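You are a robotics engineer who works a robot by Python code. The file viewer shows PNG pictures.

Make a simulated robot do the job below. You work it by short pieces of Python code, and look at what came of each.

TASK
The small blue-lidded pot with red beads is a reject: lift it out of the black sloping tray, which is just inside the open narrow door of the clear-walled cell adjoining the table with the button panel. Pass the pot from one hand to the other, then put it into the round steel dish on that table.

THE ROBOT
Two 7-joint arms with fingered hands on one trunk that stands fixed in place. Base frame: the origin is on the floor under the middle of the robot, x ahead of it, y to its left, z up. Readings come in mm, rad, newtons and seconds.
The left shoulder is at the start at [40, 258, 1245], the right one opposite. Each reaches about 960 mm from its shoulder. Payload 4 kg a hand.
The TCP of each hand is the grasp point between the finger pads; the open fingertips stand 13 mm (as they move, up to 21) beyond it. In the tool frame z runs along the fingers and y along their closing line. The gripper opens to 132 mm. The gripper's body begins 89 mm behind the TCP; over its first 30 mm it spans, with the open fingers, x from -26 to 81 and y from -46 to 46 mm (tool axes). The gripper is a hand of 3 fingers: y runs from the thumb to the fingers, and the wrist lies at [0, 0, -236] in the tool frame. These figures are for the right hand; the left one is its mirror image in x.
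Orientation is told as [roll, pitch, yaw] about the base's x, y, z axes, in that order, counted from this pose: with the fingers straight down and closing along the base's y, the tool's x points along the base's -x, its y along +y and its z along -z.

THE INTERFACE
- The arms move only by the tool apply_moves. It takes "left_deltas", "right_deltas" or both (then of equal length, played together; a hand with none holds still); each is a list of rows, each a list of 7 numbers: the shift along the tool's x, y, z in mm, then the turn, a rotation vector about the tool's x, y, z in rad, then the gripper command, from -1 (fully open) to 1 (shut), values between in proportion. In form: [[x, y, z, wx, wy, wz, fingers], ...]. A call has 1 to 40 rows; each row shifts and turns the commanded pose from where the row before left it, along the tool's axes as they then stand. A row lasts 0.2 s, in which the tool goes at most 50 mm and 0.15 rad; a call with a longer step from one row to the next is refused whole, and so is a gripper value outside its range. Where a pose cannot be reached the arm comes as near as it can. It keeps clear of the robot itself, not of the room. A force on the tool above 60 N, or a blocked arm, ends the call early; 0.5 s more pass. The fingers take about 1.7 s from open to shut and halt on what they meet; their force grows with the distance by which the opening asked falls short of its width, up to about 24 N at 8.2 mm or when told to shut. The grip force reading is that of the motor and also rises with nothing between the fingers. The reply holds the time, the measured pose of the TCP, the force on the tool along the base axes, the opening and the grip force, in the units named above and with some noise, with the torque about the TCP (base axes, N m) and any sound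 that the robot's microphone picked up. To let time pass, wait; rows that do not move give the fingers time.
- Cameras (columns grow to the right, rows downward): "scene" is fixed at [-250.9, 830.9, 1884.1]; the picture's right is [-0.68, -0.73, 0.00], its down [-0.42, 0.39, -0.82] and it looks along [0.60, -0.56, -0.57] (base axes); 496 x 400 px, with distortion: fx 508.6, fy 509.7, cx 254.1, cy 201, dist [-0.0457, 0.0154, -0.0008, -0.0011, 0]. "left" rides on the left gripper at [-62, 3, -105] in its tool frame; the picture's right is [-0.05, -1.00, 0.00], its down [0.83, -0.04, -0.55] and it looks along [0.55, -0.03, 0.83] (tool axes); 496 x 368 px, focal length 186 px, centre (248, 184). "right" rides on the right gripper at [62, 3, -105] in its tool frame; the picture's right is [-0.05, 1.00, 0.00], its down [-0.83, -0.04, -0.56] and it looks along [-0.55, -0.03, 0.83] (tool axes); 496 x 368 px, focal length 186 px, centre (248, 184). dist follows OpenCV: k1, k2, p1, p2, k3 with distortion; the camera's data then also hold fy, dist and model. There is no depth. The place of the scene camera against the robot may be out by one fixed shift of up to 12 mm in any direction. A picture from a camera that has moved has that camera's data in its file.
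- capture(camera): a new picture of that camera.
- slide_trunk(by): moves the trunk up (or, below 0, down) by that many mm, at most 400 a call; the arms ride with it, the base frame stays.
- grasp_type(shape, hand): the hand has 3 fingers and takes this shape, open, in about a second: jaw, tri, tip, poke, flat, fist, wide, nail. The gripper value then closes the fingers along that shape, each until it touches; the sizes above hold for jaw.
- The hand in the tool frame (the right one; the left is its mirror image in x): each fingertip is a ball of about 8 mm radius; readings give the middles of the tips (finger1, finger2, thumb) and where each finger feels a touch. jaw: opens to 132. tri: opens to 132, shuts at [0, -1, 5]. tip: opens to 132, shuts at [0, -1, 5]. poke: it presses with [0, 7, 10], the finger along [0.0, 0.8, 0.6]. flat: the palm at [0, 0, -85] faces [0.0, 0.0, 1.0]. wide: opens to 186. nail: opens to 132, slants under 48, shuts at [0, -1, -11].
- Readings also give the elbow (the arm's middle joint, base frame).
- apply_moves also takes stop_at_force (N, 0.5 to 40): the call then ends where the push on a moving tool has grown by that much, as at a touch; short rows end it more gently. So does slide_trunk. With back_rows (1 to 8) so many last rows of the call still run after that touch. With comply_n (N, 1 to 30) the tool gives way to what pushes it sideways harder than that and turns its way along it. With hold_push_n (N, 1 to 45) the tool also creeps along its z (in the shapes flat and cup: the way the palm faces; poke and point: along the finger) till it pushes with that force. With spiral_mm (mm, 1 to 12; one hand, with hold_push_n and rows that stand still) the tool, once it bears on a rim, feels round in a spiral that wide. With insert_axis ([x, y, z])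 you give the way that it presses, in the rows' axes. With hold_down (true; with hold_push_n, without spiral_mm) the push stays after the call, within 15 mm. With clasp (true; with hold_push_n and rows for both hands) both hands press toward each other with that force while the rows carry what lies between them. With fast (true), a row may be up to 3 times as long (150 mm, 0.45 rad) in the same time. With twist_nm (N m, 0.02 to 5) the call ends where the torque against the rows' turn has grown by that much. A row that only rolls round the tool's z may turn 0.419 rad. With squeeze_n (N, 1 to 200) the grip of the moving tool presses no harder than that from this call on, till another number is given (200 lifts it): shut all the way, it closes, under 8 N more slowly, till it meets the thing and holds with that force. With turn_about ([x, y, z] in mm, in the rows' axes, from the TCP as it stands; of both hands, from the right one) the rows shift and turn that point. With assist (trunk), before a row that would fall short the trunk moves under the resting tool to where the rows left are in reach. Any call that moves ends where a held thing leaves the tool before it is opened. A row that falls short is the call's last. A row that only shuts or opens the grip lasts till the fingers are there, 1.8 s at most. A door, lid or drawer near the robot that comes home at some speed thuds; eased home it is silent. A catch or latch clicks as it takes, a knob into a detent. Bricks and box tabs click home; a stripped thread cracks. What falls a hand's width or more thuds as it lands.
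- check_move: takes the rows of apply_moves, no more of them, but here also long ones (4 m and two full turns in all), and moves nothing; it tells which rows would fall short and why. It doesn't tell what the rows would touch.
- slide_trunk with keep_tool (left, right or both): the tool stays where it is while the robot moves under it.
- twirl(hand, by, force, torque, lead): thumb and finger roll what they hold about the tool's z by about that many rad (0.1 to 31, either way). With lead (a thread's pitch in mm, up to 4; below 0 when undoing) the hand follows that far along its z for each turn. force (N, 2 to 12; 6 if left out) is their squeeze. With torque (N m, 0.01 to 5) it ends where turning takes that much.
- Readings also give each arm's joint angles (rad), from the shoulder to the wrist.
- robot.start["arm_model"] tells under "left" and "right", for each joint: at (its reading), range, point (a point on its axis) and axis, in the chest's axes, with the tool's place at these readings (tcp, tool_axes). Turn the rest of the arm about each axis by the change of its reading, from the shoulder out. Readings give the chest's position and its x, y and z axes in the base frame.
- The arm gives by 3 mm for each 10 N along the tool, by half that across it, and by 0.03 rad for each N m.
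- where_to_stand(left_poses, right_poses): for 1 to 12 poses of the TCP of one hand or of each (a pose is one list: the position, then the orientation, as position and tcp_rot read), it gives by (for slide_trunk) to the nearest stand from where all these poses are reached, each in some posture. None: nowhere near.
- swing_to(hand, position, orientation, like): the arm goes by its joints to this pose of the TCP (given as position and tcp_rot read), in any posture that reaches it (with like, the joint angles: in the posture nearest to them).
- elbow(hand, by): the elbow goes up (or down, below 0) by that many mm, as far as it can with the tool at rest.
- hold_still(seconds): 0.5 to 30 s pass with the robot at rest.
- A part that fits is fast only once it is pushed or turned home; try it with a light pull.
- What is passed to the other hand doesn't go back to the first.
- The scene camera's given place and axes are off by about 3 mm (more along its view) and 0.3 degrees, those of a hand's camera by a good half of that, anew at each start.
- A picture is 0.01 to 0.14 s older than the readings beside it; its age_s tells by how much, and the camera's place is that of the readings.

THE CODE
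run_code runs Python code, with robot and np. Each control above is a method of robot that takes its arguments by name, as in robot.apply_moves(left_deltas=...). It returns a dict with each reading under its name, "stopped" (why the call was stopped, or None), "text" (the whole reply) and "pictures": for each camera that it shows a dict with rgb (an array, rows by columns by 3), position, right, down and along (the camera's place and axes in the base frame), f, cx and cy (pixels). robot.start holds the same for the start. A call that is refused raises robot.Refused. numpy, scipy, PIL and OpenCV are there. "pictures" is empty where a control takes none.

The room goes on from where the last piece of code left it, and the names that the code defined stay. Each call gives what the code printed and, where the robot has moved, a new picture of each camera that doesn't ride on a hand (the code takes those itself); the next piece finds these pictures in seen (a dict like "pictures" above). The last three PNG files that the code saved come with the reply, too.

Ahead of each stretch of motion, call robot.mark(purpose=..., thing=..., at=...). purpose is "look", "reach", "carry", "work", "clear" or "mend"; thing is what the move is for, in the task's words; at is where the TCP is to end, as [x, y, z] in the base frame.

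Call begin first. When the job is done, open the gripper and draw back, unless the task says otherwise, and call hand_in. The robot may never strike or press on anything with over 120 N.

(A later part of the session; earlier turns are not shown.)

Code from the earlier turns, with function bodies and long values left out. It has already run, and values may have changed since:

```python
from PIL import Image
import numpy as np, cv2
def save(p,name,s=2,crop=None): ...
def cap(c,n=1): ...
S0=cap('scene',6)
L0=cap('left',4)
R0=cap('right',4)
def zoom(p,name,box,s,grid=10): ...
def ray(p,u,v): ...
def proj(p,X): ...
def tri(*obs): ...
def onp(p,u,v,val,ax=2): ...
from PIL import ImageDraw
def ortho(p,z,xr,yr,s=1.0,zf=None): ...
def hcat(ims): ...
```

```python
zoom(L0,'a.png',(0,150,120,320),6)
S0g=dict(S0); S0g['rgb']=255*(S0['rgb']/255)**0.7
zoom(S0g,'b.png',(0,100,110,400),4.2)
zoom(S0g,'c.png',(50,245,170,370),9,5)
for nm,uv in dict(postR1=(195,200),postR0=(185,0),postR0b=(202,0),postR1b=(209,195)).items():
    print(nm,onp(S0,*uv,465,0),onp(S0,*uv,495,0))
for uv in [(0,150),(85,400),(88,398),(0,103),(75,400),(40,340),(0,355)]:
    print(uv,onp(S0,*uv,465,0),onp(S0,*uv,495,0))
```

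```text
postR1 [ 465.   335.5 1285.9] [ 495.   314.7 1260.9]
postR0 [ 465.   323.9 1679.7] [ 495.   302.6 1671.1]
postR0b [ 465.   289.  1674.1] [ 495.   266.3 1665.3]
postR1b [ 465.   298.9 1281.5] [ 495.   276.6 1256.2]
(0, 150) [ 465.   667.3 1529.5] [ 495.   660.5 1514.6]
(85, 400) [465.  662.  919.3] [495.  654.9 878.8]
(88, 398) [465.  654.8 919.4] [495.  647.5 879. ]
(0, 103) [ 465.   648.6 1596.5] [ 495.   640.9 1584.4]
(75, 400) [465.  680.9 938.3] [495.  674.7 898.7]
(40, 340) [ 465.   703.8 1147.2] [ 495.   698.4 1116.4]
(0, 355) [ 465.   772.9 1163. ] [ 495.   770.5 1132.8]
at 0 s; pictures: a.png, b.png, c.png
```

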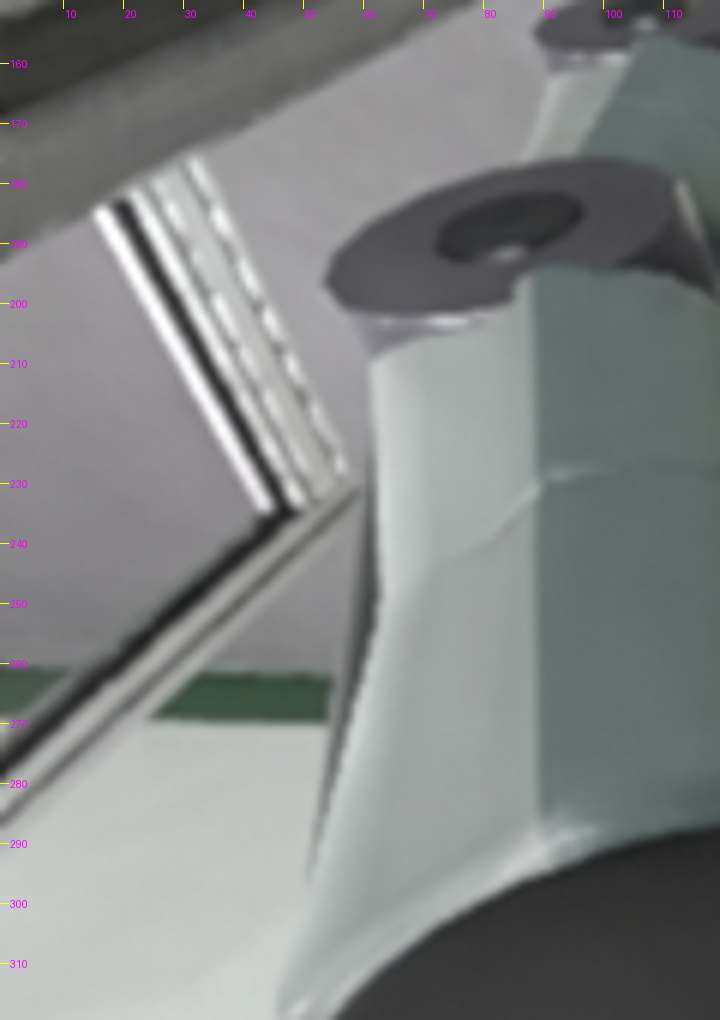

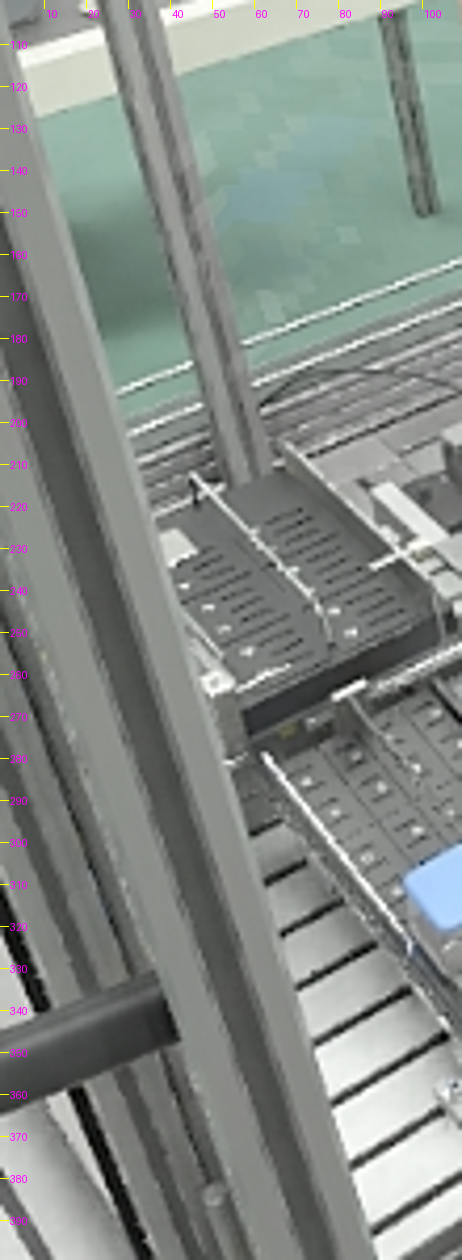

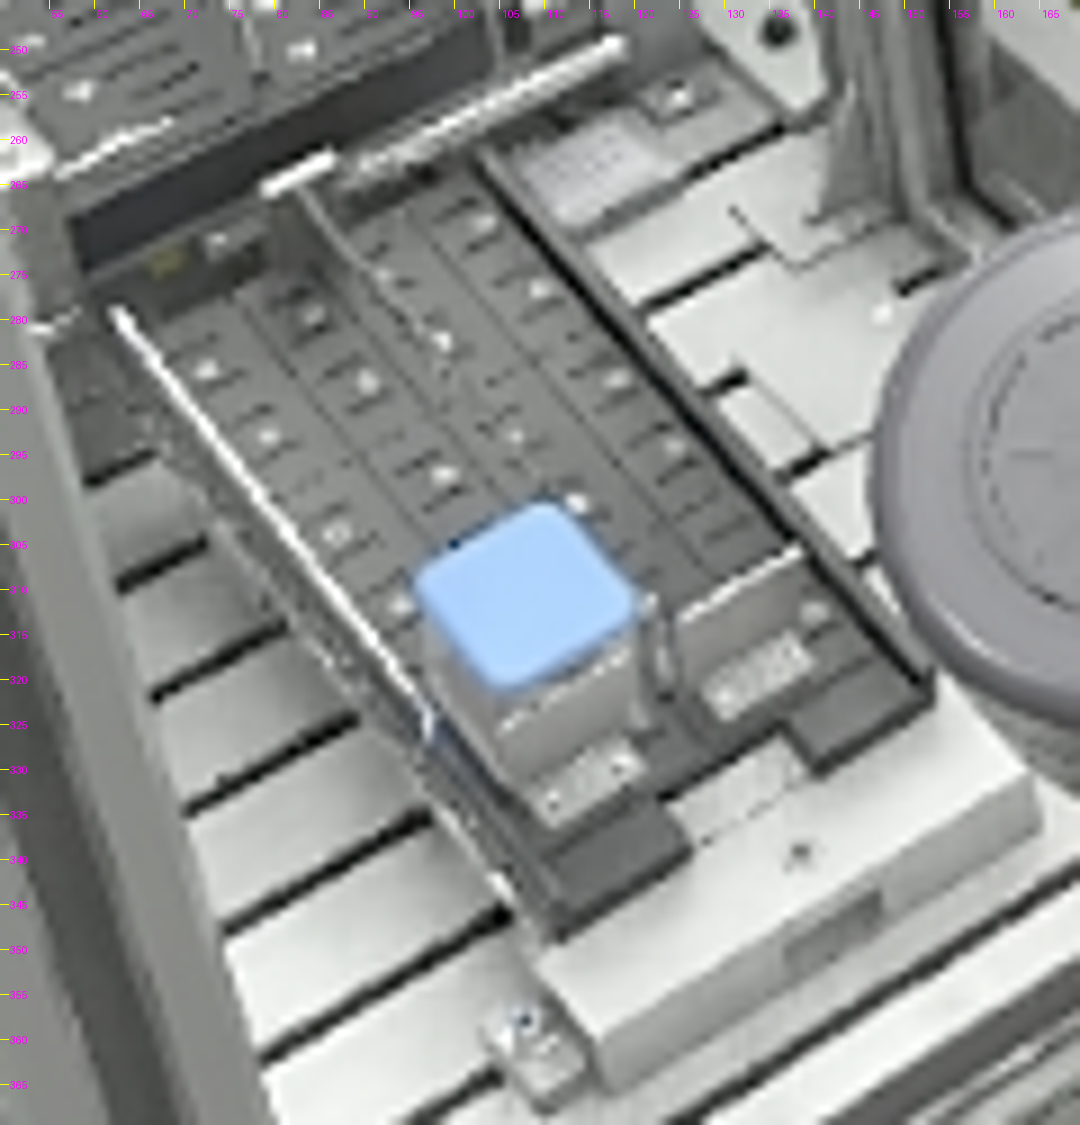

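```python
for z in (900,930):
    print(z,[onp(L0,*uv,z) for uv in [(58,230),(31,175),(16,184),(44,235)]])
# vertical edges: intersect azimuth planes
def az(p,uvs):
    out=[]
    for uv in uvs:
        o,d=ray(p,*uv); out.append(np.degrees(np.arctan2(d[1],d[0])))
    return np.round(out,2)
print('door stile L',az(L0,[(0,287),(58,232),(0,276),(42,236)]))
print('scene left frame',az(S0,[(0,103),(88,398),(0,150),(72,400),(0,245),(50,398),(0,310),(34,398)]))
print('post L',az(L0,[(0,193),(168,103),(0,96),(174,71),(0,122),(185,75),(0,138),(192,76)]))
print('post S',az(S0,[(183,0),(195,200),(201,0),(210,190)]))
print('post foot',[onp(L0,*uv,899) for uv in [(198,90),(196,76),(186,72),(174,70),(188,92)]])
r=robot.check_move(left_deltas=[[120,0,0,0,0,0,-1],[0,300,0,0,0,0,-1]])
print(r)
```

```text
900 [array([ 65.7, 736.9, 900. ]), array([257.2, 703.6, 900. ]), array([228.6, 755.9, 900. ]), array([ 41.2, 790.3, 900. ])]
930 [array([100.8, 694.5, 930. ]), array([277.2, 663.8, 930. ]), array([250.9, 712. , 930. ]), array([ 78.3, 743.7, 930. ])]
door stile L [130.26 129.98 128.9  128.4 ]
scene left frame [-14.29 -13.82 -12.87 -11.4   -9.53  -8.49  -6.79  -6.42]
post L [117.04 117.23  99.89 100.19 104.75 104.39 107.66 106.59]
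post S [-35.09 -34.69 -37.02 -36.79]
post foot [array([461.3, 287.4, 899. ]), array([483.8, 288.7, 899. ]), array([489. , 305.7, 899. ]), array([491. , 326.4, 899. ]), array([457. , 306.3, 899. ])]
{'stopped': None, 'text': 'every row is in reach\nleft fingertips at the last pose, as now bent (base frame): [[340.0, 569.0, 1172.0], [316.0, 569.0, 1172.0], [328.0, 420.0, 1173.0]]', 'every row is in reach': '', 'left fingertips at the last pose, as now bent (base frame)': [[340.0, 569.0, 1172.0], [316.0, 569.0, 1172.0], [328.0, 420.0, 1173.0]], 'pictures': {}}
at 0 s; pictures: scene
```

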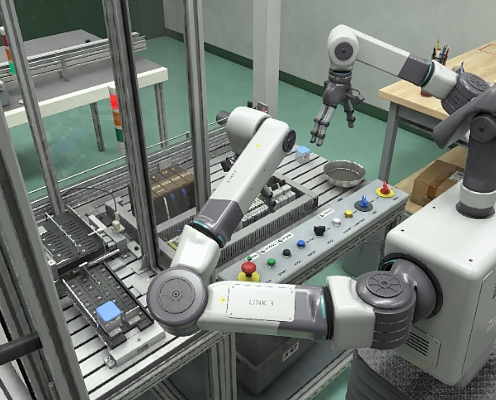

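```python
print('right lip',[onp(S0,*uv,434,1) for uv in [(153,320),(138,303),(120,282),(103,261.5)]])
print('left edge',[onp(S0,*uv,547,1) for uv in [(111.5,349),(100,335),(86,317)]])
print('left wire',[onp(S0,*uv,547,1) for uv in [(63,279),(80,301),(96.5,322),(97.3,327)]])
print('mid wire',[onp(S0,*uv,490,1) for uv in [(83,265),(97,282),(121.5,311),(123,316),(123.5,321.5)]])
print('stop R',[onp(S0,*uv,y,1) for uv,y in [((125.3,313.3),484),((138.3,305.7),442),((127,320),484)]])
from scipy.optimize import least_squares
from scipy.spatial.transform import Rotation as Rot
def lidmask(p,box,thr=0.5):
    im=np.asarray(p['rgb'],float)[box[1]:box[3],box[0]:box[2]]
    b=im[...,2]-im[...,0]
    up=cv2.resize(b,None,fx=8,fy=8,interpolation=cv2.INTER_CUBIC)
    hi=np.median(up[up>0.7*up.max()])
    m=(up>thr*hi).astype(np.uint8)
    c=max(cv2.findContours(m,cv2.RETR_EXTERNAL,cv2.CHAIN_APPROX_NONE)[0],key=cv2.contourArea)[:,0,:]
    return (c+0.5)/8-0.5+np.array(box[:2])
cS=lidmask(S0,(90,295,126,324))
def planepts(p,c,P,n):
    out=[]
    for u,v in c:
        o,d=ray(p,u,v); out.append(o+d*((P-o)@n)/(d@n))
    return np.array(out)
for s in (8,10,12,15):
  for z in (975,985,995):
    a=np.radians(s); n=np.array([-np.sin(a),0,np.cos(a)]); ex=np.array([np.cos(a),0,np.sin(a)])
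    P=onp(S0,*cS.mean(0),z); q=planepts(S0,cS[::4],P,n)-P
    print(s,z,P,np.ptp(q@ex).round(1),np.ptp(q[:,1]).round(1))
```

```text
right lip [array([544. , 434. , 934.3]), array([610. , 434. , 942.8]), array([693.5, 434. , 956.2]), array([776.9, 434. , 972.5])]
left edge [array([556.3, 547. , 907.9]), array([610.5, 547. , 910.8]), array([678.5, 547. , 919.5])]
left wire [array([777.4, 547. , 980.3]), array([690.2, 547. , 967.3]), array([610.8, 547. , 957. ]), array([614.6, 547. , 936.2])]
mid wire [array([772.2, 490. , 997. ]), array([701.9, 490. , 986.5]), array([587.3, 490. , 972.3]), array([584.8, 490. , 956.9]), array([589.1, 490. , 933.9])]
stop R [array([582.2, 484. , 964.1]), array([593.8, 442. , 951.3]), array([580.6, 484. , 941.8])]
8 975 [607.4 515.  975. ] 51.7 46.8
8 985 [597.9 518.5 985. ] 51.1 46.3
8 995 [588.5 521.9 995. ] 50.6 45.8
10 975 [607.4 515.  975. ] 50.5 46.8
10 985 [597.9 518.5 985. ] 49.9 46.3
10 995 [588.5 521.9 995. ] 49.4 45.7
12 975 [607.4 515.  975. ] 49.4 46.8
12 985 [597.9 518.5 985. ] 48.8 46.3
12 995 [588.5 521.9 995. ] 48.3 45.8
15 975 [607.4 515.  975. ] 47.9 47.1
15 985 [597.9 518.5 985. ] 47.4 46.6
15 995 [588.5 521.9 995. ] 46.9 46.1
at 0 s; pictures: none, as the robot has not moved
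```

```python
AM=robot.start['arm_model']
R_0=np.array([[-1,0,0],[0,1,0],[0,0,-1]],float)
def rpy2R(rpy): return Rot.from_euler('xyz',rpy).as_matrix()@R_0
def R2rpy(R): return Rot.from_matrix(R@R_0.T).as_euler('xyz')
last=robot.start
def chest(r): return np.array(r['chest position']),np.array(r['chest axes']).T
def fk(h,q,r=None):
    m=AM[h]; cp,cR=chest(r or last)
    R=np.eye(3);t=np.zeros(3);pts=[];axs=[]
    for i in range(7):
        p=np.array(m['point'][i]);a=np.array(m['axis'][i]);a=a/np.linalg.norm(a)
        pts.append(cp+cR@(R@p+t)); axs.append(cR@R@a)
        Ri=Rot.from_rotvec(a*(q[i]-m['at'][i])).as_matrix()
        t=R@(p-Ri@p)+t; R=R@Ri
    return cp+cR@(R@np.array(m['tcp'])+t), cR@R@np.array(m['tool_axes']).T, np.array(pts),np.array(axs)
for h in ('left','right'):
    p,R,pts,_=fk(h,last[h+'_joint angles']); print(p,R2rpy(R),pts)
def ik(h,P,R,q0,w=None,it=40):
    q=np.array(q0,float); lo,hi=np.array(AM[h]['range']).T
    for k in range(it):
        p,Rc,pts,axs=fk(h,q)
        e=np.r_[(P-p)/300,Rot.from_matrix(R@Rc.T).as_rotvec()]
        if np.linalg.norm(e)<1e-4: break
        J=np.r_[np.cross(axs,p-pts).T/300,axs.T]
        free=np.ones(7)
        for _ in range(3):
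            Jf=J*free; dq=Jf.T@np.linalg.solve(Jf@Jf.T+1e-4*np.eye(6),e)
            bad=((q+dq<lo)&(dq<0))|((q+dq>hi)&(dq>0))
            if not bad.any(): break
            free[bad]=0
        q=np.clip(q+dq*min(1,0.3/max(1e-9,abs(dq).max())),lo,hi)
    return q,np.linalg.norm(e)
from scipy.interpolate import CubicSpline, PchipInterpolator
from scipy.spatial.transform import RotationSpline, Slerp
def ori(yaw=0,pitch=0,roll=0):
    # pitch>0: fingers lean to the hand's forward (+x before yaw)
    return Rot.from_euler('z',yaw,degrees=True).as_matrix()@Rot.from_euler('y',-pitch,degrees=True).as_matrix()@Rot.from_euler('x',roll,degrees=True).as_matrix()@R_0
def path(wps,n=None,vmax=35,wmax=0.11,ease=True):
    # wps: list of (P,R,grip); smooth path, eased in time
    P=np.array([w[0] for w in wps],float); Rs=Rot.from_matrix([w[1] for w in wps]); G=np.array([w[2] for w in wps],float)
    seg=np.maximum(np.linalg.norm(np.diff(P,axis=0),axis=1)/vmax,(Rs[:-1].inv()*Rs[1:]).magnitude()/wmax)+1e-6
    s=np.r_[0,np.cumsum(seg)]
    if n is None: n=int(np.ceil(s[-1]*1.1))+2
    v=np.minimum(1,np.minimum(np.arange(n)+0.8,n-np.arange(n)-0.3)/2.5) if ease else np.ones(n)
    ss=np.cumsum(v)/v.sum()*s[-1]; ss[-1]=s[-1]
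    f=CubicSpline(s,P,bc_type='natural') if len(wps)>2 else (lambda x:P[0]+np.outer(x/s[-1],P[1]-P[0]))
    return list(zip(f(ss),Slerp(s,Rs)(np.clip(ss,0,s[-1])).as_matrix(),np.interp(ss,s,G)))
def rows(P0,R0,ps):
    out=[]
    for P,R,g in ps:
        out.append([*(R0.T@(P-P0)),*Rot.from_matrix(R0.T@R).as_rotvec(),float(np.clip(g,-1,1))]); P0,R0=P,R
    return [[float(x) for x in r] for r in out]
def pose(h,r=None):
    r=r or last; return np.array(r[h+'_position'],float),rpy2R(r[h+'_tcp_rot'])
def gv(w): return 1-2*w/132
def dpost(X,box=(458,495,290,322)):
    X=np.atleast_2d(X); dx=np.maximum(np.maximum(box[0]-X[:,0],X[:,0]-box[1]),0); dy=np.maximum(np.maximum(box[2]-X[:,1],X[:,1]-box[3]),0)
    return np.hypot(dx,dy).min()
def handpts(h,P,R,w=132):
    sx=1 if h=='right' else -1; y=max(46,w/2+18)
    L=[[a*28,b*y,z] for a in(-1,1) for b in(-1,1) for z in (15,-40)]+[[a*28,b*46,z] for a in(-1,1) for b in(-1,1) for z in (-89,-138)]+[[sx*81,b*20,z] for b in(-1,1) for z in(-92,-122)]
    return P+np.array(L)@R.T
def sim(h,ps,q=None,show=True):
    q=np.array(last[h+'_joint angles']) if q is None else q
    for P,R,g in ps:
        q,e=ik(h,P,R,q); _,_,pts,_=fk(h,q)
        fa=np.linspace(pts[3],pts[5],30); wr=np.linspace(pts[5],P-138*R[:,2],8)
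        if show: print(P.round(0),'q',q.round(2),'el',pts[3].round(0),'e%.3f'%e,'post: fore %.0f wrist %.0f hand %.0f'%(dpost(fa),dpost(wr),dpost(handpts(h,P,R,66*(1-g)))))
    return q
PL,RL=pose('left')
wp=[(PL,RL,-1),((372,225,1150),ori(0,5),gv(110)),((355,320,1115),ori(0,12),gv(85)),((390,440,1095),ori(0,20),gv(80)),((500,512,1075),ori(0,25),gv(80))]
psA=path(wp); q=sim('left',psA)
sim('left',path([wp[-1],((600,518,990),ori(0,12),gv(70))]),q)
```

```text
[ 444.815  195.311 1179.048] [-0.    -0.001 -0.001] [[  40.098  185.6   1245.774]
 [  40.098  259.1   1245.774]
 [ 105.924  336.826 1242.015]
 [ 280.802  500.739 1248.584]
 [ 332.47   405.443 1307.243]
 [ 444.471  195.404 1415.352]
 [ 444.525  195.305 1360.398]]
[ 525.286 -195.673 1244.939] [ 0.002 -0.002 -0.001] [[  40.098 -183.7   1245.774]
 [  40.098 -257.2   1245.774]
 [ 111.453 -324.922 1272.724]
 [ 296.311 -459.181 1345.338]
 [ 396.74  -406.526 1393.549]
 [ 524.73  -196.042 1481.242]
 [ 524.933 -195.98  1426.278]]
[ 440.  198. 1174.] q [ 1.59  0.89 -1.01  2.2   1.84 -2.    2.93] el [ 276.  505. 1246.] e0.000 post: fore 61 wrist 94 hand 9
[ 418.  203. 1168.] q [ 1.58  0.94 -0.99  2.3   1.86 -1.98  2.96] el [ 261.  519. 1245.] e0.000 post: fore 80 wrist 98 hand 14
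[ 390.  212. 1159.] q [ 1.56  1.03 -0.96  2.42  1.87 -1.94  2.99] el [ 238.  537. 1243.] e0.000 post: fore 106 wrist 109 hand 39
[ 370.  227. 1149.] q [ 1.56  1.07 -0.96  2.42  1.89 -1.94  2.95] el [ 226.  545. 1244.] e0.083 post: fore 100 wrist 103 hand 45
[ 358.  250. 1138.] q [ 1.56  1.15 -0.96  2.42  1.9  -1.92  2.88] el [ 203.  559. 1247.] e0.148 post: fore 88 wrist 88 hand 37
[ 354.  279. 1127.] q [ 1.56  1.26 -0.96  2.42  1.9  -1.89  2.77] el [ 170.  575. 1250.] e0.194 post: fore 79 wrist 79 hand 39
[ 354.  310. 1117.] q [ 1.56  1.38 -0.96  2.42  1.89 -1.85  2.64] el [ 130.  588. 1254.] e0.223 post: fore 85 wrist 85 hand 42
[ 357.  342. 1110.] q [ 2.38  1.53 -1.86  2.42  1.86 -1.72  2.48] el [  80.  597. 1269.] e0.217 post: fore 100 wrist 100 hand 43
[ 362.  373. 1105.] q [ 0.88  1.7  -0.48  2.42  1.8  -1.56  2.35] el [  39.  598. 1286.] e0.196 post: fore 124 wrist 124 hand 52
[ 370.  402. 1100.] q [ 0.88  1.84 -0.54  2.42  1.8  -1.41  2.25] el [   6.  591. 1318.] e0.168 post: fore 150 wrist 149 hand 61
[ 382.  428. 1097.] q [ 0.88  1.84 -0.6   2.42  1.71 -1.37  2.25] el [   6.  591. 1316.] e0.141 post: fore 151 wrist 151 hand 65
[ 399.  450. 1093.] q [ 0.58  1.99 -0.37  2.42  1.78 -1.2   2.25] el [   6.  574. 1371.] e0.149 post: fore 145 wrist 145 hand 76
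[ 420.  469. 1089.] q [ 0.72  2.11 -0.64  2.44  1.69 -0.96  2.16] el [ -32.  560. 1388.] e0.000 post: fore 193 wrist 172 hand 89
[ 445.  485. 1084.] q [ 0.67  2.04 -0.62  2.36  1.65 -0.96  2.14] el [ -14.  570. 1375.] e0.000 post: fore 194 wrist 176 hand 105
[ 473.  499. 1080.] q [ 0.62  1.96 -0.58  2.27  1.6  -0.98  2.12] el [   6.  580. 1357.] e0.000 post: fore 195 wrist 182 hand 119
[ 492.  508. 1076.] q [ 0.58  1.9  -0.54  2.21  1.57 -1.    2.11] el [  20.  586. 1341.] e0.000 post: fore 197 wrist 188 hand 128
[ 500.  512. 1075.] q [ 0.57  1.87 -0.52  2.18  1.55 -1.01  2.1 ] el [  26.  588. 1333.] e0.000 post: fore 199 wrist 191 hand 132
[ 506.  512. 1070.] q [ 0.54  1.82 -0.49  2.16  1.53 -1.05  2.1 ] el [  35.  592. 1321.] e0.000 post: fore 197 wrist 191 hand 133
[ 521.  513. 1057.] q [ 0.48  1.69 -0.4   2.09  1.48 -1.16  2.09] el [  56.  598. 1284.] e0.000 post: fore 193 wrist 191 hand 134
[ 541.  514. 1040.] q [ 0.47  1.43 -0.29  1.99  1.33 -1.4   2.04] el [  90.  594. 1203.] e0.000 post: fore 193 wrist 192 hand 137
[ 561.  516. 1023.] q [ 0.59  1.24 -0.34  1.89  1.22 -1.55  1.98] el [ 124.  577. 1154.] e0.000 post: fore 194 wrist 194 hand 141
[ 581.  517. 1006.] q [ 0.7   1.13 -0.43  1.77  1.16 -1.62  1.93] el [ 153.  561. 1135.] e0.000 post: fore 197 wrist 197 hand 149
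[594. 518. 995.] q [ 0.77  1.07 -0.48  1.69  1.13 -1.65  1.9 ] el [ 172.  550. 1126.] e0.000 post: fore 199 wrist 201 hand 155
[600. 518. 990.] q [ 0.79  1.04 -0.5   1.65  1.12 -1.66  1.89] el [ 180.  545. 1123.] e0.000 post: fore 200 wrist 204 hand 158
at 0 s; pictures: none, as the robot has not moved
```

```python
wp=[(PL,RL,-1),((385,203,1188),ori(0,0),gv(105)),((350,255,1203),ori(0,1),gv(82)),((347,335,1198),ori(0,3),gv(76)),((378,430,1168),ori(0,7),gv(76)),((445,495,1125),ori(0,10),gv(76)),((530,515,1082),ori(0,11),gv(76))]
psA=path(wp); q=sim('left',psA)
rA=rows(PL,RL,psA); print(len(rA),np.linalg.norm(np.array(rA)[:,:3],axis=1).round(0))
print(robot.check_move(left_deltas=rA)['text'])
print(robot.check_move(left_deltas=rows(PL,RL,psA+path([wp[-1],((600,518,990),ori(0,11),gv(70))])))['text'])
```

```text
[ 440.  195. 1178.] q [ 1.61  0.88 -1.01  2.19  1.86 -2.01  2.94] el [ 279.  503. 1249.] e0.000 post: fore 60 wrist 97 hand 13
[ 417.  195. 1181.] q [ 1.61  0.9  -0.99  2.25  1.91 -2.    2.99] el [ 271.  510. 1252.] e0.000 post: fore 77 wrist 103 hand 22
[ 389.  201. 1187.] q [ 1.84  1.01 -1.17  2.32  2.03 -1.89  2.98] el [ 240.  531. 1294.] e0.000 post: fore 100 wrist 113 hand 45
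[ 367.  220. 1195.] q [ 1.86  1.09 -1.14  2.38  2.09 -1.9   2.97] el [ 217.  546. 1294.] e0.000 post: fore 114 wrist 116 hand 52
[ 353.  247. 1202.] q [ 1.87  1.18 -1.1   2.42  2.13 -1.92  2.93] el [ 188.  563. 1292.] e0.000 post: fore 117 wrist 116 hand 35
[ 346.  277. 1204.] q [ 1.87  1.29 -1.08  2.44  2.14 -1.94  2.85] el [ 157.  577. 1286.] e0.000 post: fore 120 wrist 117 hand 34
[ 344.  307. 1203.] q [ 1.86  1.38 -1.07  2.45  2.12 -1.95  2.75] el [ 127.  587. 1278.] e0.000 post: fore 123 wrist 119 hand 36
[ 347.  337. 1198.] q [ 1.84  1.47 -1.08  2.44  2.08 -1.94  2.65] el [  99.  594. 1271.] e0.000 post: fore 124 wrist 119 hand 35
[ 353.  367. 1191.] q [ 1.81  1.55 -1.09  2.43  2.02 -1.92  2.54] el [  74.  598. 1266.] e0.000 post: fore 130 wrist 124 hand 40
[ 361.  395. 1182.] q [ 1.79  1.61 -1.11  2.41  1.95 -1.89  2.44] el [  54.  600. 1261.] e0.000 post: fore 139 wrist 131 hand 58
[ 373.  421. 1172.] q [ 1.76  1.65 -1.14  2.38  1.88 -1.85  2.34] el [  39.  600. 1259.] e0.000 post: fore 150 wrist 141 hand 70
[ 388.  445. 1161.] q [ 1.73  1.68 -1.18  2.33  1.81 -1.8   2.26] el [  33.  600. 1257.] e0.000 post: fore 160 wrist 152 hand 78
[ 406.  467. 1148.] q [ 1.7   1.68 -1.21  2.28  1.75 -1.76  2.19] el [  33.  600. 1257.] e0.000 post: fore 169 wrist 162 hand 91
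[ 427.  485. 1135.] q [ 1.68  1.66 -1.24  2.21  1.69 -1.71  2.13] el [  40.  600. 1256.] e0.000 post: fore 177 wrist 171 hand 107
[ 451.  498. 1122.] q [ 1.65  1.62 -1.27  2.14  1.64 -1.66  2.1 ] el [  52.  600. 1255.] e0.000 post: fore 182 wrist 179 hand 120
[ 477.  506. 1108.] q [ 1.63  1.57 -1.29  2.07  1.6  -1.62  2.07] el [  71.  599. 1253.] e0.000 post: fore 186 wrist 184 hand 128
[ 504.  512. 1095.] q [ 1.61  1.51 -1.31  1.99  1.56 -1.59  2.05] el [  92.  596. 1251.] e0.000 post: fore 190 wrist 190 hand 134
[ 522.  514. 1086.] q [ 1.59  1.46 -1.33  1.93  1.54 -1.57  2.03] el [ 107.  593. 1249.] e0.000 post: fore 192 wrist 192 hand 136
[ 530.  515. 1082.] q [ 1.59  1.44 -1.33  1.9   1.53 -1.56  2.03] el [ 114.  592. 1248.] e0.000 post: fore 193 wrist 193 hand 137
19 [10. 23. 29. 29. 32. 31. 30. 31. 31. 30. 30. 31. 31. 31. 30. 30. 30. 21.  9.]
every row is in reach
left fingertips at the last pose, as now bent (base frame): [[541.0, 588.0, 1080.0], [518.0, 588.0, 1075.0], [529.0, 439.0, 1078.0]]
every row is in reach
left fingertips at the last pose, as now bent (base frame): [[612.0, 591.0, 988.0], [588.0, 591.0, 983.0], [600.0, 442.0, 986.0]]
at 0 s; pictures: scene
```

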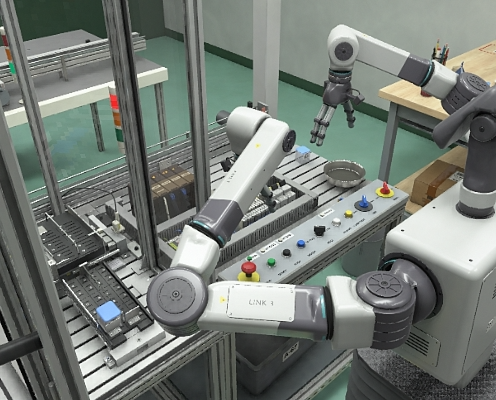

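```python
def show(r,hs=('left','right')):
    print('stopped',r['stopped'],'t',r['t'])
    for h in hs:
        for k in ('position','tcp_rot','contact_force','grip_width','finger_force','fingertips','joint angles','elbow'):
            print(' ',h,k,r.get(h+'_'+k))
    for k in r:
        if 'touch' in k or 'sound' in k: print(k,r[k])
robot.mark(purpose='reach',thing='small blue-lidded pot with red beads',at=[600,518,990])
last=robot.apply_moves(left_deltas=rA)
print(last['text'])
L1=cap('left',4); S1=cap('scene',4)
zoom(L1,'a.png',(0,0,496,368),2.5,20)
```

```text
t: 5.0
left_position: [529.6, 512.4, 1082.4]
left_tcp_rot: [-0.002, -0.191, 0.003]
left_contact_force: [0.3, 0.8, 0.0]
left_ft_torque: [0.0, -0.01, 0.0]
left_grip_width: 75.9
left_finger_force: 0.0
left_shape: jaw
left_fingertips: [[-12.2, 46.3, 5.1], [11.7, 46.6, 4.6], [0.0, -46.7, 3.7]]
left_joint angles: [1.627, 1.456, -1.381, 1.922, 1.536, -1.548, 2.04]
left_elbow: [110.9, 591.4, 1253.2]
right_position: [528.5, -195.6, 1240.9]
right_tcp_rot: [0.0, 0.002, -0.001]
right_contact_force: [-0.2, 0.8, -0.4]
right_ft_torque: [-0.01, 0.0, 0.02]
right_grip_width: 132.1
right_finger_force: 0.1
right_shape: jaw
right_fingertips: [[11.4, 73.9, 5.3], [-12.1, 74.0, 5.4], [0.2, -74.8, 3.9]]
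right_joint angles: [2.007, 0.726, -1.485, 1.431, -1.344, 1.916, 2.328]
right_elbow: [295.6, -461.7, 1347.5]
left joints allow a turn about the tool's z of: [4.887, -0.873]
trunk travel left (down, up): [-275.0, 187.0]
chest position: [4.1, 1.9, 1252.5]
chest axes: [[0.996, -0.0001, -0.0894], [0.0, 1.0, -0.001], [0.0894, 0.001, 0.996]]
at 5 s; pictures: scene, a.png
```

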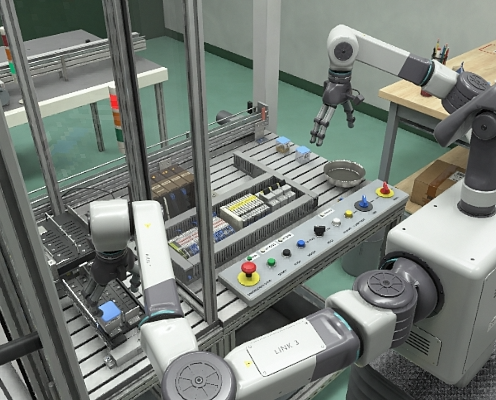

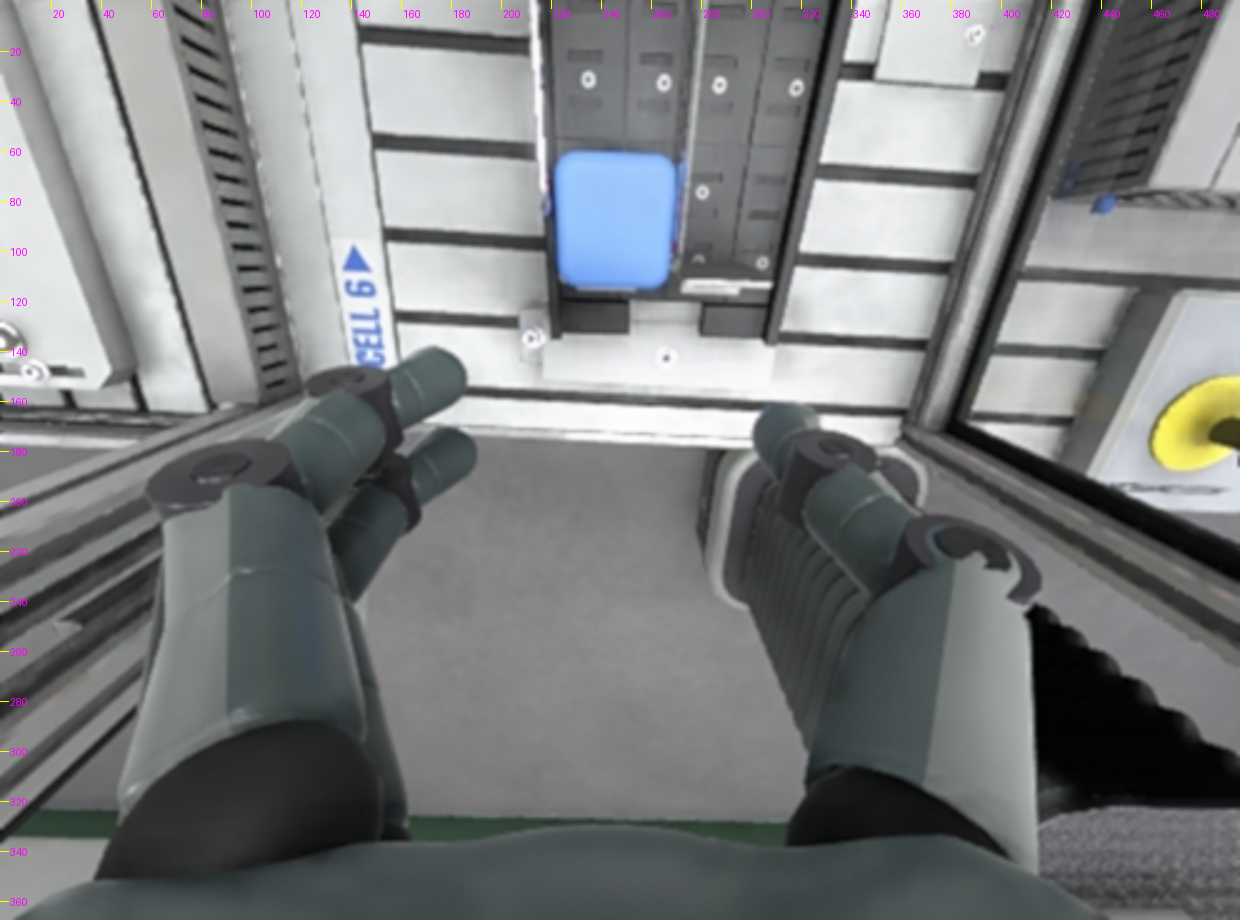

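```python
zoom(L1,'a.png',(195,0,345,160),7.5,10)
zoom(S1,'b.png',(60,170,260,400),5,10)
cL=lidmask(L1,(215,52,272,120))
def rsq(q,a,b,r):
    d=np.abs(q)-np.array([a,b])+r
    return np.linalg.norm(np.maximum(d,0),axis=1)+np.minimum(d.max(1),0)-r
def rays(p,c):
    rs=[ray(p,u,v) for u,v in c]; return rs[0][0],np.array([r[1] for r in rs])
def fitlid(obs,x0,fix=None):
    O=[rays(p,c[::5]) for p,c in obs]
    def res(x):
        Rm=Rot.from_euler('zy',[x[4],-x[3]],degrees=True).as_matrix(); n=Rm[:,2]; out=[]
        for o,d in O:
            X=o+d*(((x[:3]-o)@n)/(d@n))[:,None]-x[:3]
            out.append(rsq((X@Rm)[:,:2],x[5]/2,x[6]/2,x[7])/np.sqrt(len(d))*10)
        if fix: out.append(np.array([(x[i]-v)*5 for i,v in fix.items()]))
        return np.concatenate(out)
    s=least_squares(res,x0); return s.x.round(1),round(s.cost,2)
print(fitlid([(L1,cL),(S0,cS)],[600,518,985,10,0,46,46,8]))
print(fitlid([(L1,cL),(S0,cS)],[600,518,985,10,0,46,46,8],{3:10}))
print('screw',tri((L1,266,142.5),(S0,138.3,339.2)),tri((L1,266,142.5),(L0,57.5,38.5)))
print('clamp screw',tri((L1,213,135),(S0,107.7,357.7)))
for a,b in [((235,31),(87,303.7)),((265.3,32.7),(98.8,297.2)),((287.3,33.7),(106.8,293)),((318,35),(118,286.7)),((280.3,76.3),(113.5,300.3)),((304.5,104.5),(140,312.4))]:
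    print('tray screw',tri((L1,*a),(S0,*b)))
```

```text
(array([585.7, 519.8, 997.2,  10.5,   0.3,  47.5,  46.5,   9.8]), np.float64(342.04))
(array([585.7, 519.8, 997.2,  10.1,   0.3,  47.6,  46.5,   9.9]), np.float64(342.39))
screw (array([523.7, 487.5, 926. ]), [2.6, 2.6]) (array([523.8, 485. , 927.6]), [0.6, 0.6])
clamp screw (array([529.8, 566. , 918.1]), [3.7, 3.7])
tray screw (array([635.7, 538.7, 994.7]), [10.7, 10.7])
tray screw (array([ 631.4,  510.9, 1002.7]), [8.4, 8.4])
tray screw (array([ 629.4,  491.8, 1006.3]), [7.0, 7.0])
tray screw (array([ 627.,  465., 1011.]), [4.2, 4.2])
tray screw (array([ 597.8,  493. , 1006.2]), [6.0, 6.0])
tray screw (array([576.2, 446.5, 946.8]), [2.5, 2.5])
at 5 s; pictures: a.png, b.png
```

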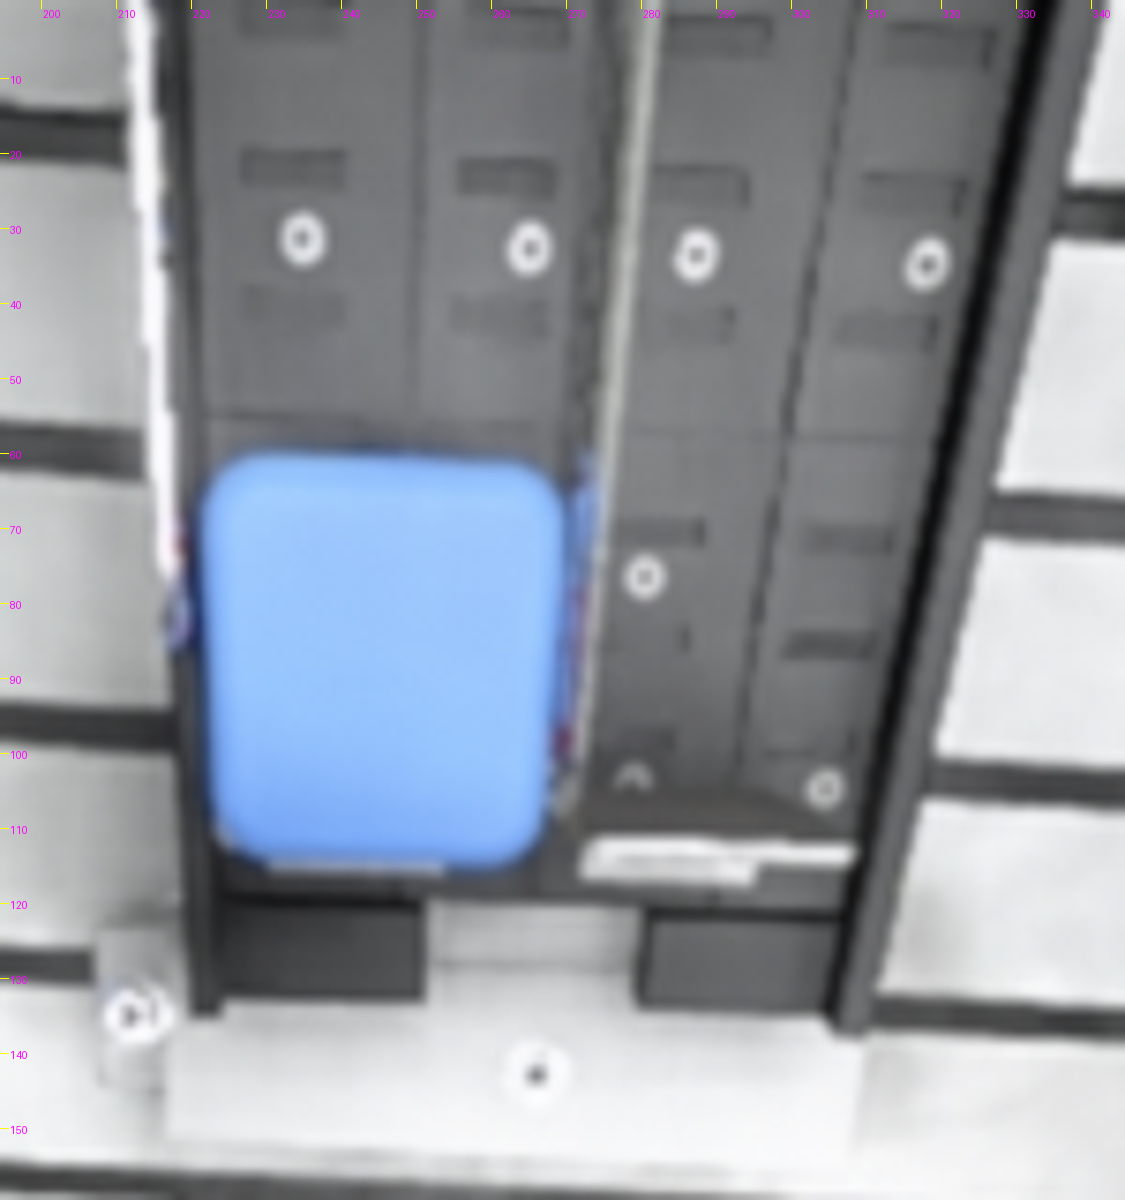

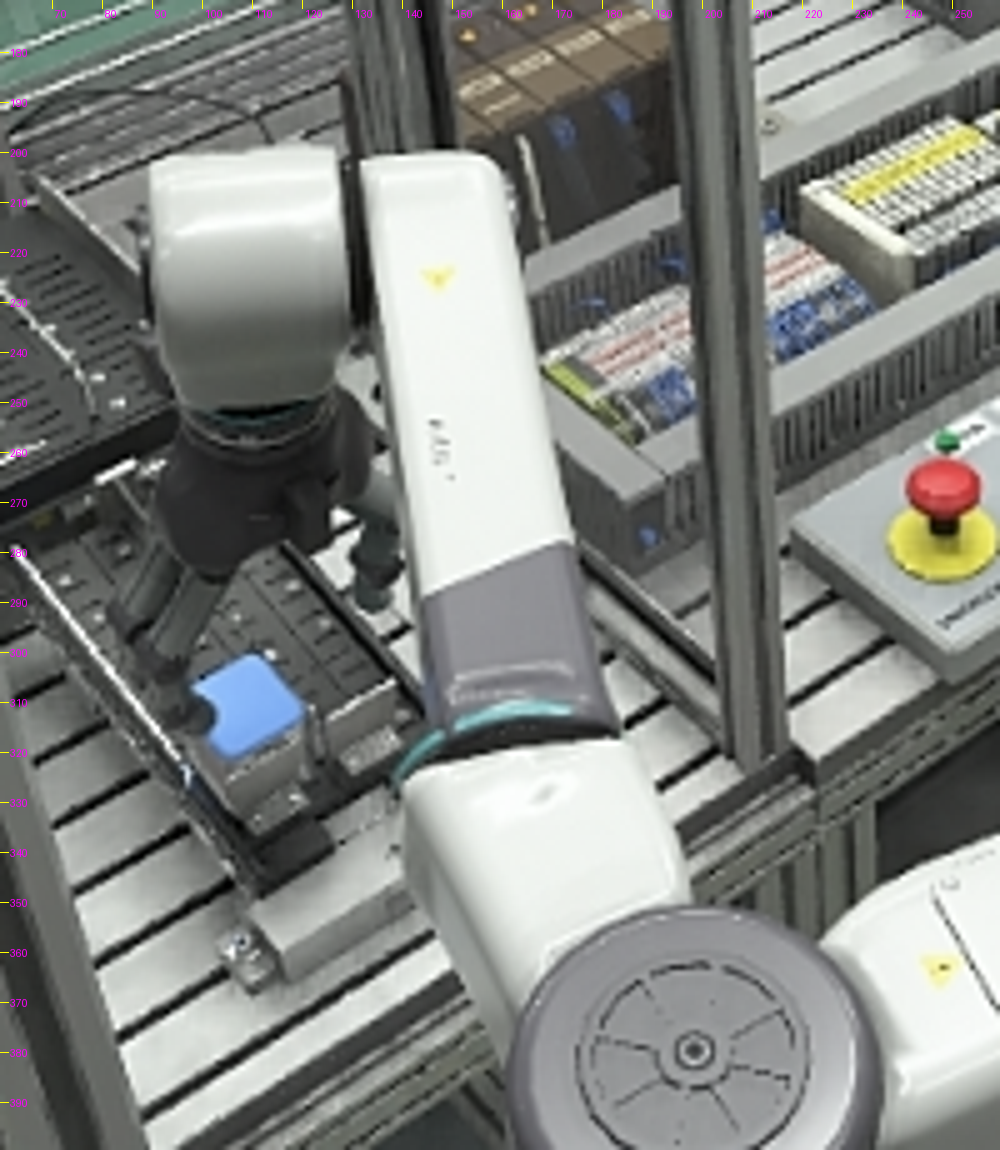

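```python
marks=[
 [('S',270.8,260.3),('L0',330,73.2),('R0',386,71.2)],
 [('S',300.5,242),('L0',405.3,77.3),('R0',322,75.5)],
 [('S',248.3,265.5),('L0',280,70.8),('R0',448,69.5)],
 [('S',348.3,212),('R0',205.5,82.5)],
 [('S',138.3,339.2),('L0',57.5,38.5),('L1',266,142.5)],
 [('S',107.7,357.7),('L1',212,135)],
 [('S',94,311.7),('L1',235,31)],
 [('S',113.5,300.3),('L1',287.3,33.7)],
 [('S',124.3,294),('L1',318,35)],
 [('S',140,312.4),('L1',304.5,104.5)],
 [('S',147.5,279.5),('L1',389.5,13.5)],
 [('S',140.5,330),('L0',57.5,26),('L1',279.7,133.8)],
 [('S',126.3,338.5),('L0',34,24),('L1',251,133)],
 [('S',189.3,277),('L1',441,81.5),('R0',457.5,125.3)],
]
cams={'S':S0,'L0':L0,'L1':L1,'R0':R0}
def adj(p,t,w,frame=None):
    q=dict(p); B=np.array([p['right'],p['down'],p['along']]).T
    if frame=='cam': t=B@t; w=B@w
    Rm=Rot.from_rotvec(w).as_matrix(); q['position']=p['position']+t
    for k in('right','down','along'): q[k]=Rm@p[k]
    return q
def mk(x):
    return {k:(adj(p,x[0:3],x[3:6]) if k[0]=='S' else adj(p,x[6:9],x[9:12],'cam') if k[0]=='L' else adj(p,x[12:15],x[15:18],'cam')) for k,p in cams.items()}
def bundle():
    X0=[tri(*[(cams[c],u,v) for c,u,v in m])[0] for m in marks]
    sig=np.r_[[7]*3,[.004]*3,[1.5]*3,[.003]*3,[1.5]*3,[.003]*3]
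    def res(x):
        C=mk(x); out=[x[:18]/sig]
        for i,m in enumerate(marks):
            for c,u,v in m: out.append((proj(C[c],x[18+3*i:21+3*i])[0]-[u,v])/0.6)
        return np.concatenate(out)
    s=least_squares(res,np.r_[np.zeros(18),np.ravel(X0)],loss='soft_l1',x_scale=np.r_[sig,np.ones(3*len(marks))*3])
    print(s.x[:18].round(4),s.cost); print(s.x[18:].reshape(-1,3).round(1)); print((s.fun[18:]*0.6).round(1))
    return s.x[:18]
cal=bundle(); C=mk(cal)
print(fitlid([(C['L1'],cL),(C['S'],cS)],[590,518,990,10,0,46,46,8]))
```

```text
[-1.273 -3.576 -0.483 -0.002  0.001  0.001  0.009  0.317  1.172 -0.002  0.001 -0.002  0.224  0.775  0.497 -0.001  0.    -0.   ] 8.58516320324938
[[ 500.1   66.   937.6]
 [ 500.8  -54.6  939.7]
 [ 500.4  150.9  970.4]
 [ 500.9 -277.5  935.8]
 [ 522.1  485.1  926.6]
 [ 527.3  563.8  919.9]
 [ 638.6  531.4  960.8]
 [ 639.2  477.9  962.3]
 [ 640.1  446.3  962.2]
 [ 574.7  443.9  946. ]
 [ 673.5  360.6  931.9]
 [ 536.3  469.   937.1]
 [ 536.4  507.2  931.6]
 [ 612.2  267.5  927.8]]
[ 0.2  0.4  0.1  0.   0.2  0.3 -0.  -0.6 -0.3  0.2 -0.2  0.2  0.1  0.3  0.1 -0.   0.1  0.1  0.   0.   0.   0.  -0.1 -0.2  0.1  0.1 -0.1 -0.1  0.5 -0.  -0.2
 -0.1  0.1  0.  -0.  -0.  -0.2  0.1  0.1  0.  -0.   0.   0.   0.  -0.   0.   0.   0.  -0.3  0.5  0.2  0.  -0.3 -0.9  0.3 -0.  -0.3  0.1  0.4  0.5 -0.4  0.6
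  0.3 -1.3 -0.3 -0.4 -0.  -0.1 -0.1 -0.9]
(array([583.4, 517.8, 998.3,  11.8,   0.9,  47.1,  45.9,  10.3]), np.float64(21.81))
at 5 s; pictures: none, as the robot has not moved
```

```python
def plane(p,a,b):
    o,d1=ray(p,*a);_,d2=ray(p,*b);n=np.cross(d1,d2);return o,n/np.linalg.norm(n)
def line(p,a,b,q,pts):
    o,n=plane(p,a,b); out=[]
    for uv in pts:
        c,d=ray(q,*uv); out.append(c+d*((o-c)@n)/(d@n))
    return np.array(out)
lid=np.array([583.4,517.8,998.3]); a=np.radians(12); nrm=np.array([-np.sin(a),0,np.cos(a)]); ex=np.array([np.cos(a),0,np.sin(a)])
def rel(X): X=np.atleast_2d(X)-lid; return np.stack([X@ex,X[:,1],X@nrm],1).round(1)
w=line(C['L1'],(213.3,5),(216.8,75),C['S'],[(63,279),(80,301),(96.5,322)]); print('left wire',w.round(1),rel(w))
w=line(C['L1'],(280.5,0),(272,105),C['S'],[(83,265),(97,282),(121.5,311)]); print('mid wire',w.round(1),rel(w))
w=np.array([tri((C['L1'],273,112.3),(C['S'],125.3,313.3))[0],tri((C['L1'],308.5,113.3),(C['S'],138.3,305.7))[0]]); print('stop',w,rel(w))
print('floor',rel([[638.6,531.4,960.8],[639.2,477.9,962.3],[574.7,443.9,946]]))
# finger joints in the tool frame (left hand, 76 open)
P1,R1=pose('left')
def toolray(p,uv,xv):
    o,d=ray(p,*uv); o=R1.T@(o-P1); d=R1.T@d; return (o+d*(xv-o[0])/d[0]).round(1)
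print('thumb distal',toolray(L1,(334,180),-9),'mid',toolray(L1,(386,218),-11),'tip',toolray(L1,(313,173),0), 'base',toolray(L1,(355,345),-13))
print('finger distal',toolray(L1,(138,151),-21),'mid',toolray(L1,(88,186),-23),'tip',toolray(L1,(174,151),-12), 'base',toolray(L1,(100,335),-25))
zoom(S1,'a.png',(290,30,390,160),8,10)
zoom(S1,'b.png',(160,90,330,260),6,10)
```

```text
left wire [[ 743.4  551.  1007.9]
 [ 664.   549.4  990.5]
 [ 591.3  547.8  975.6]] [[158.5  33.2 -23.9]
 [ 77.2  31.6 -24.4]
 [  3.   30.  -23.9]]
mid wire [[ 730.3  498.5 1031.3]
 [ 673.   494.8 1011.6]
 [ 575.2  489.2  983.1]] [[150.6 -19.3   1.7]
 [ 90.4 -23.   -5.6]
 [-11.2 -28.6 -13.2]]
stop [[564.1 486.4 981.7]
 [565.5 448.6 980.4]] [[-22.3 -31.4 -12.2]
 [-21.2 -69.2 -13.8]]
floor [[ 46.2  13.6 -48.2]
 [ 47.1 -39.9 -46.8]
 [-19.4 -73.9 -49.3]]
thumb distal [ -9.  -46.2 -18.3] mid [-11.  -54.9 -49.6] tip [  0.  -43.4   4.5] base [-13.  -20.8 -91.3]
finger distal [-21.   57.  -18.9] mid [-23.   56.8 -52.7] tip [-12.   47.8   2.7] base [-25.   25.3 -94.1]
at 5 s; pictures: a.png, b.png
```

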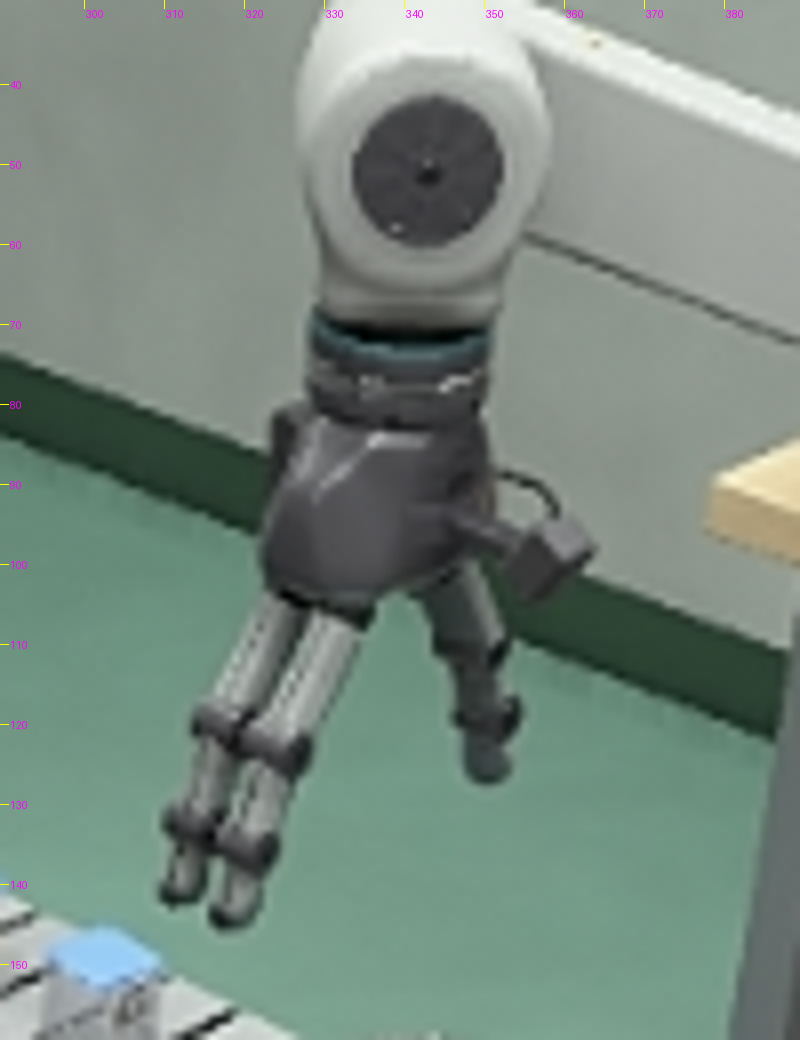

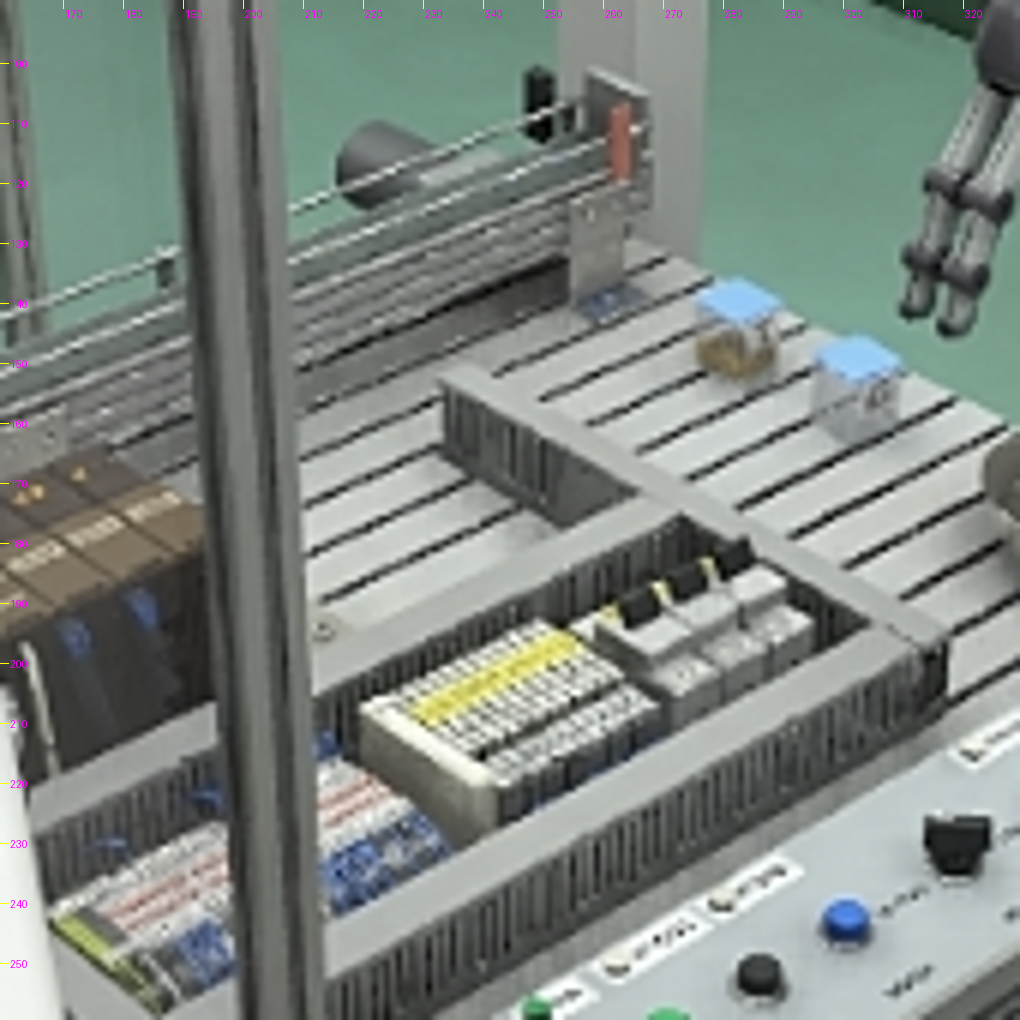

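```python
def overlay(p,name,box,s,lines,gamma=1.0,lohi=None):
    a=np.asarray(p['rgb'],float)
    if lohi: a=np.clip((a-lohi[0])/(lohi[1]-lohi[0]),0,1)*255
    a=255*(np.clip(a,0,255)/255)**gamma
    im=Image.fromarray(a.astype(np.uint8)).crop(box); im=im.resize((int(im.width*s),int(im.height*s)),Image.BICUBIC); d=ImageDraw.Draw(im)
    for X,col in lines:
        uv=(proj(p,X)-box[:2]+0.5)*s; d.line([tuple(x) for x in uv],fill=col,width=1)
    if name: im.save(name)
    return im
def pf(x,y,z): return lid+x*ex+y*np.array([0,1,0])+z*nrm
Ls=[([pf(-25,-29.5,h),pf(170,-28,h)],c) for h,c in((-13,'red'),(-24,'lime'),(-48,'yellow'))]
Ls+=[([pf(x,y,z) for x,y in[(-23,-23),(-23,23),(23,23),(23,-23),(-23,-23)]],'cyan') for z in(0,-48)]
box=(70,255,150,345)
hcat([overlay(C['S'],None,box,10,[],lohi=(40,190)),overlay(C['S'],None,box,10,Ls,lohi=(40,190))]).save('a.png')
box=(205,0,320,140)
hcat([overlay(C['L1'],None,box,7,[],lohi=(40,220)),overlay(C['L1'],None,box,7,Ls,lohi=(40,220))]).save('b.png')
```

```text
at 5 s; pictures: a.png, b.png
```

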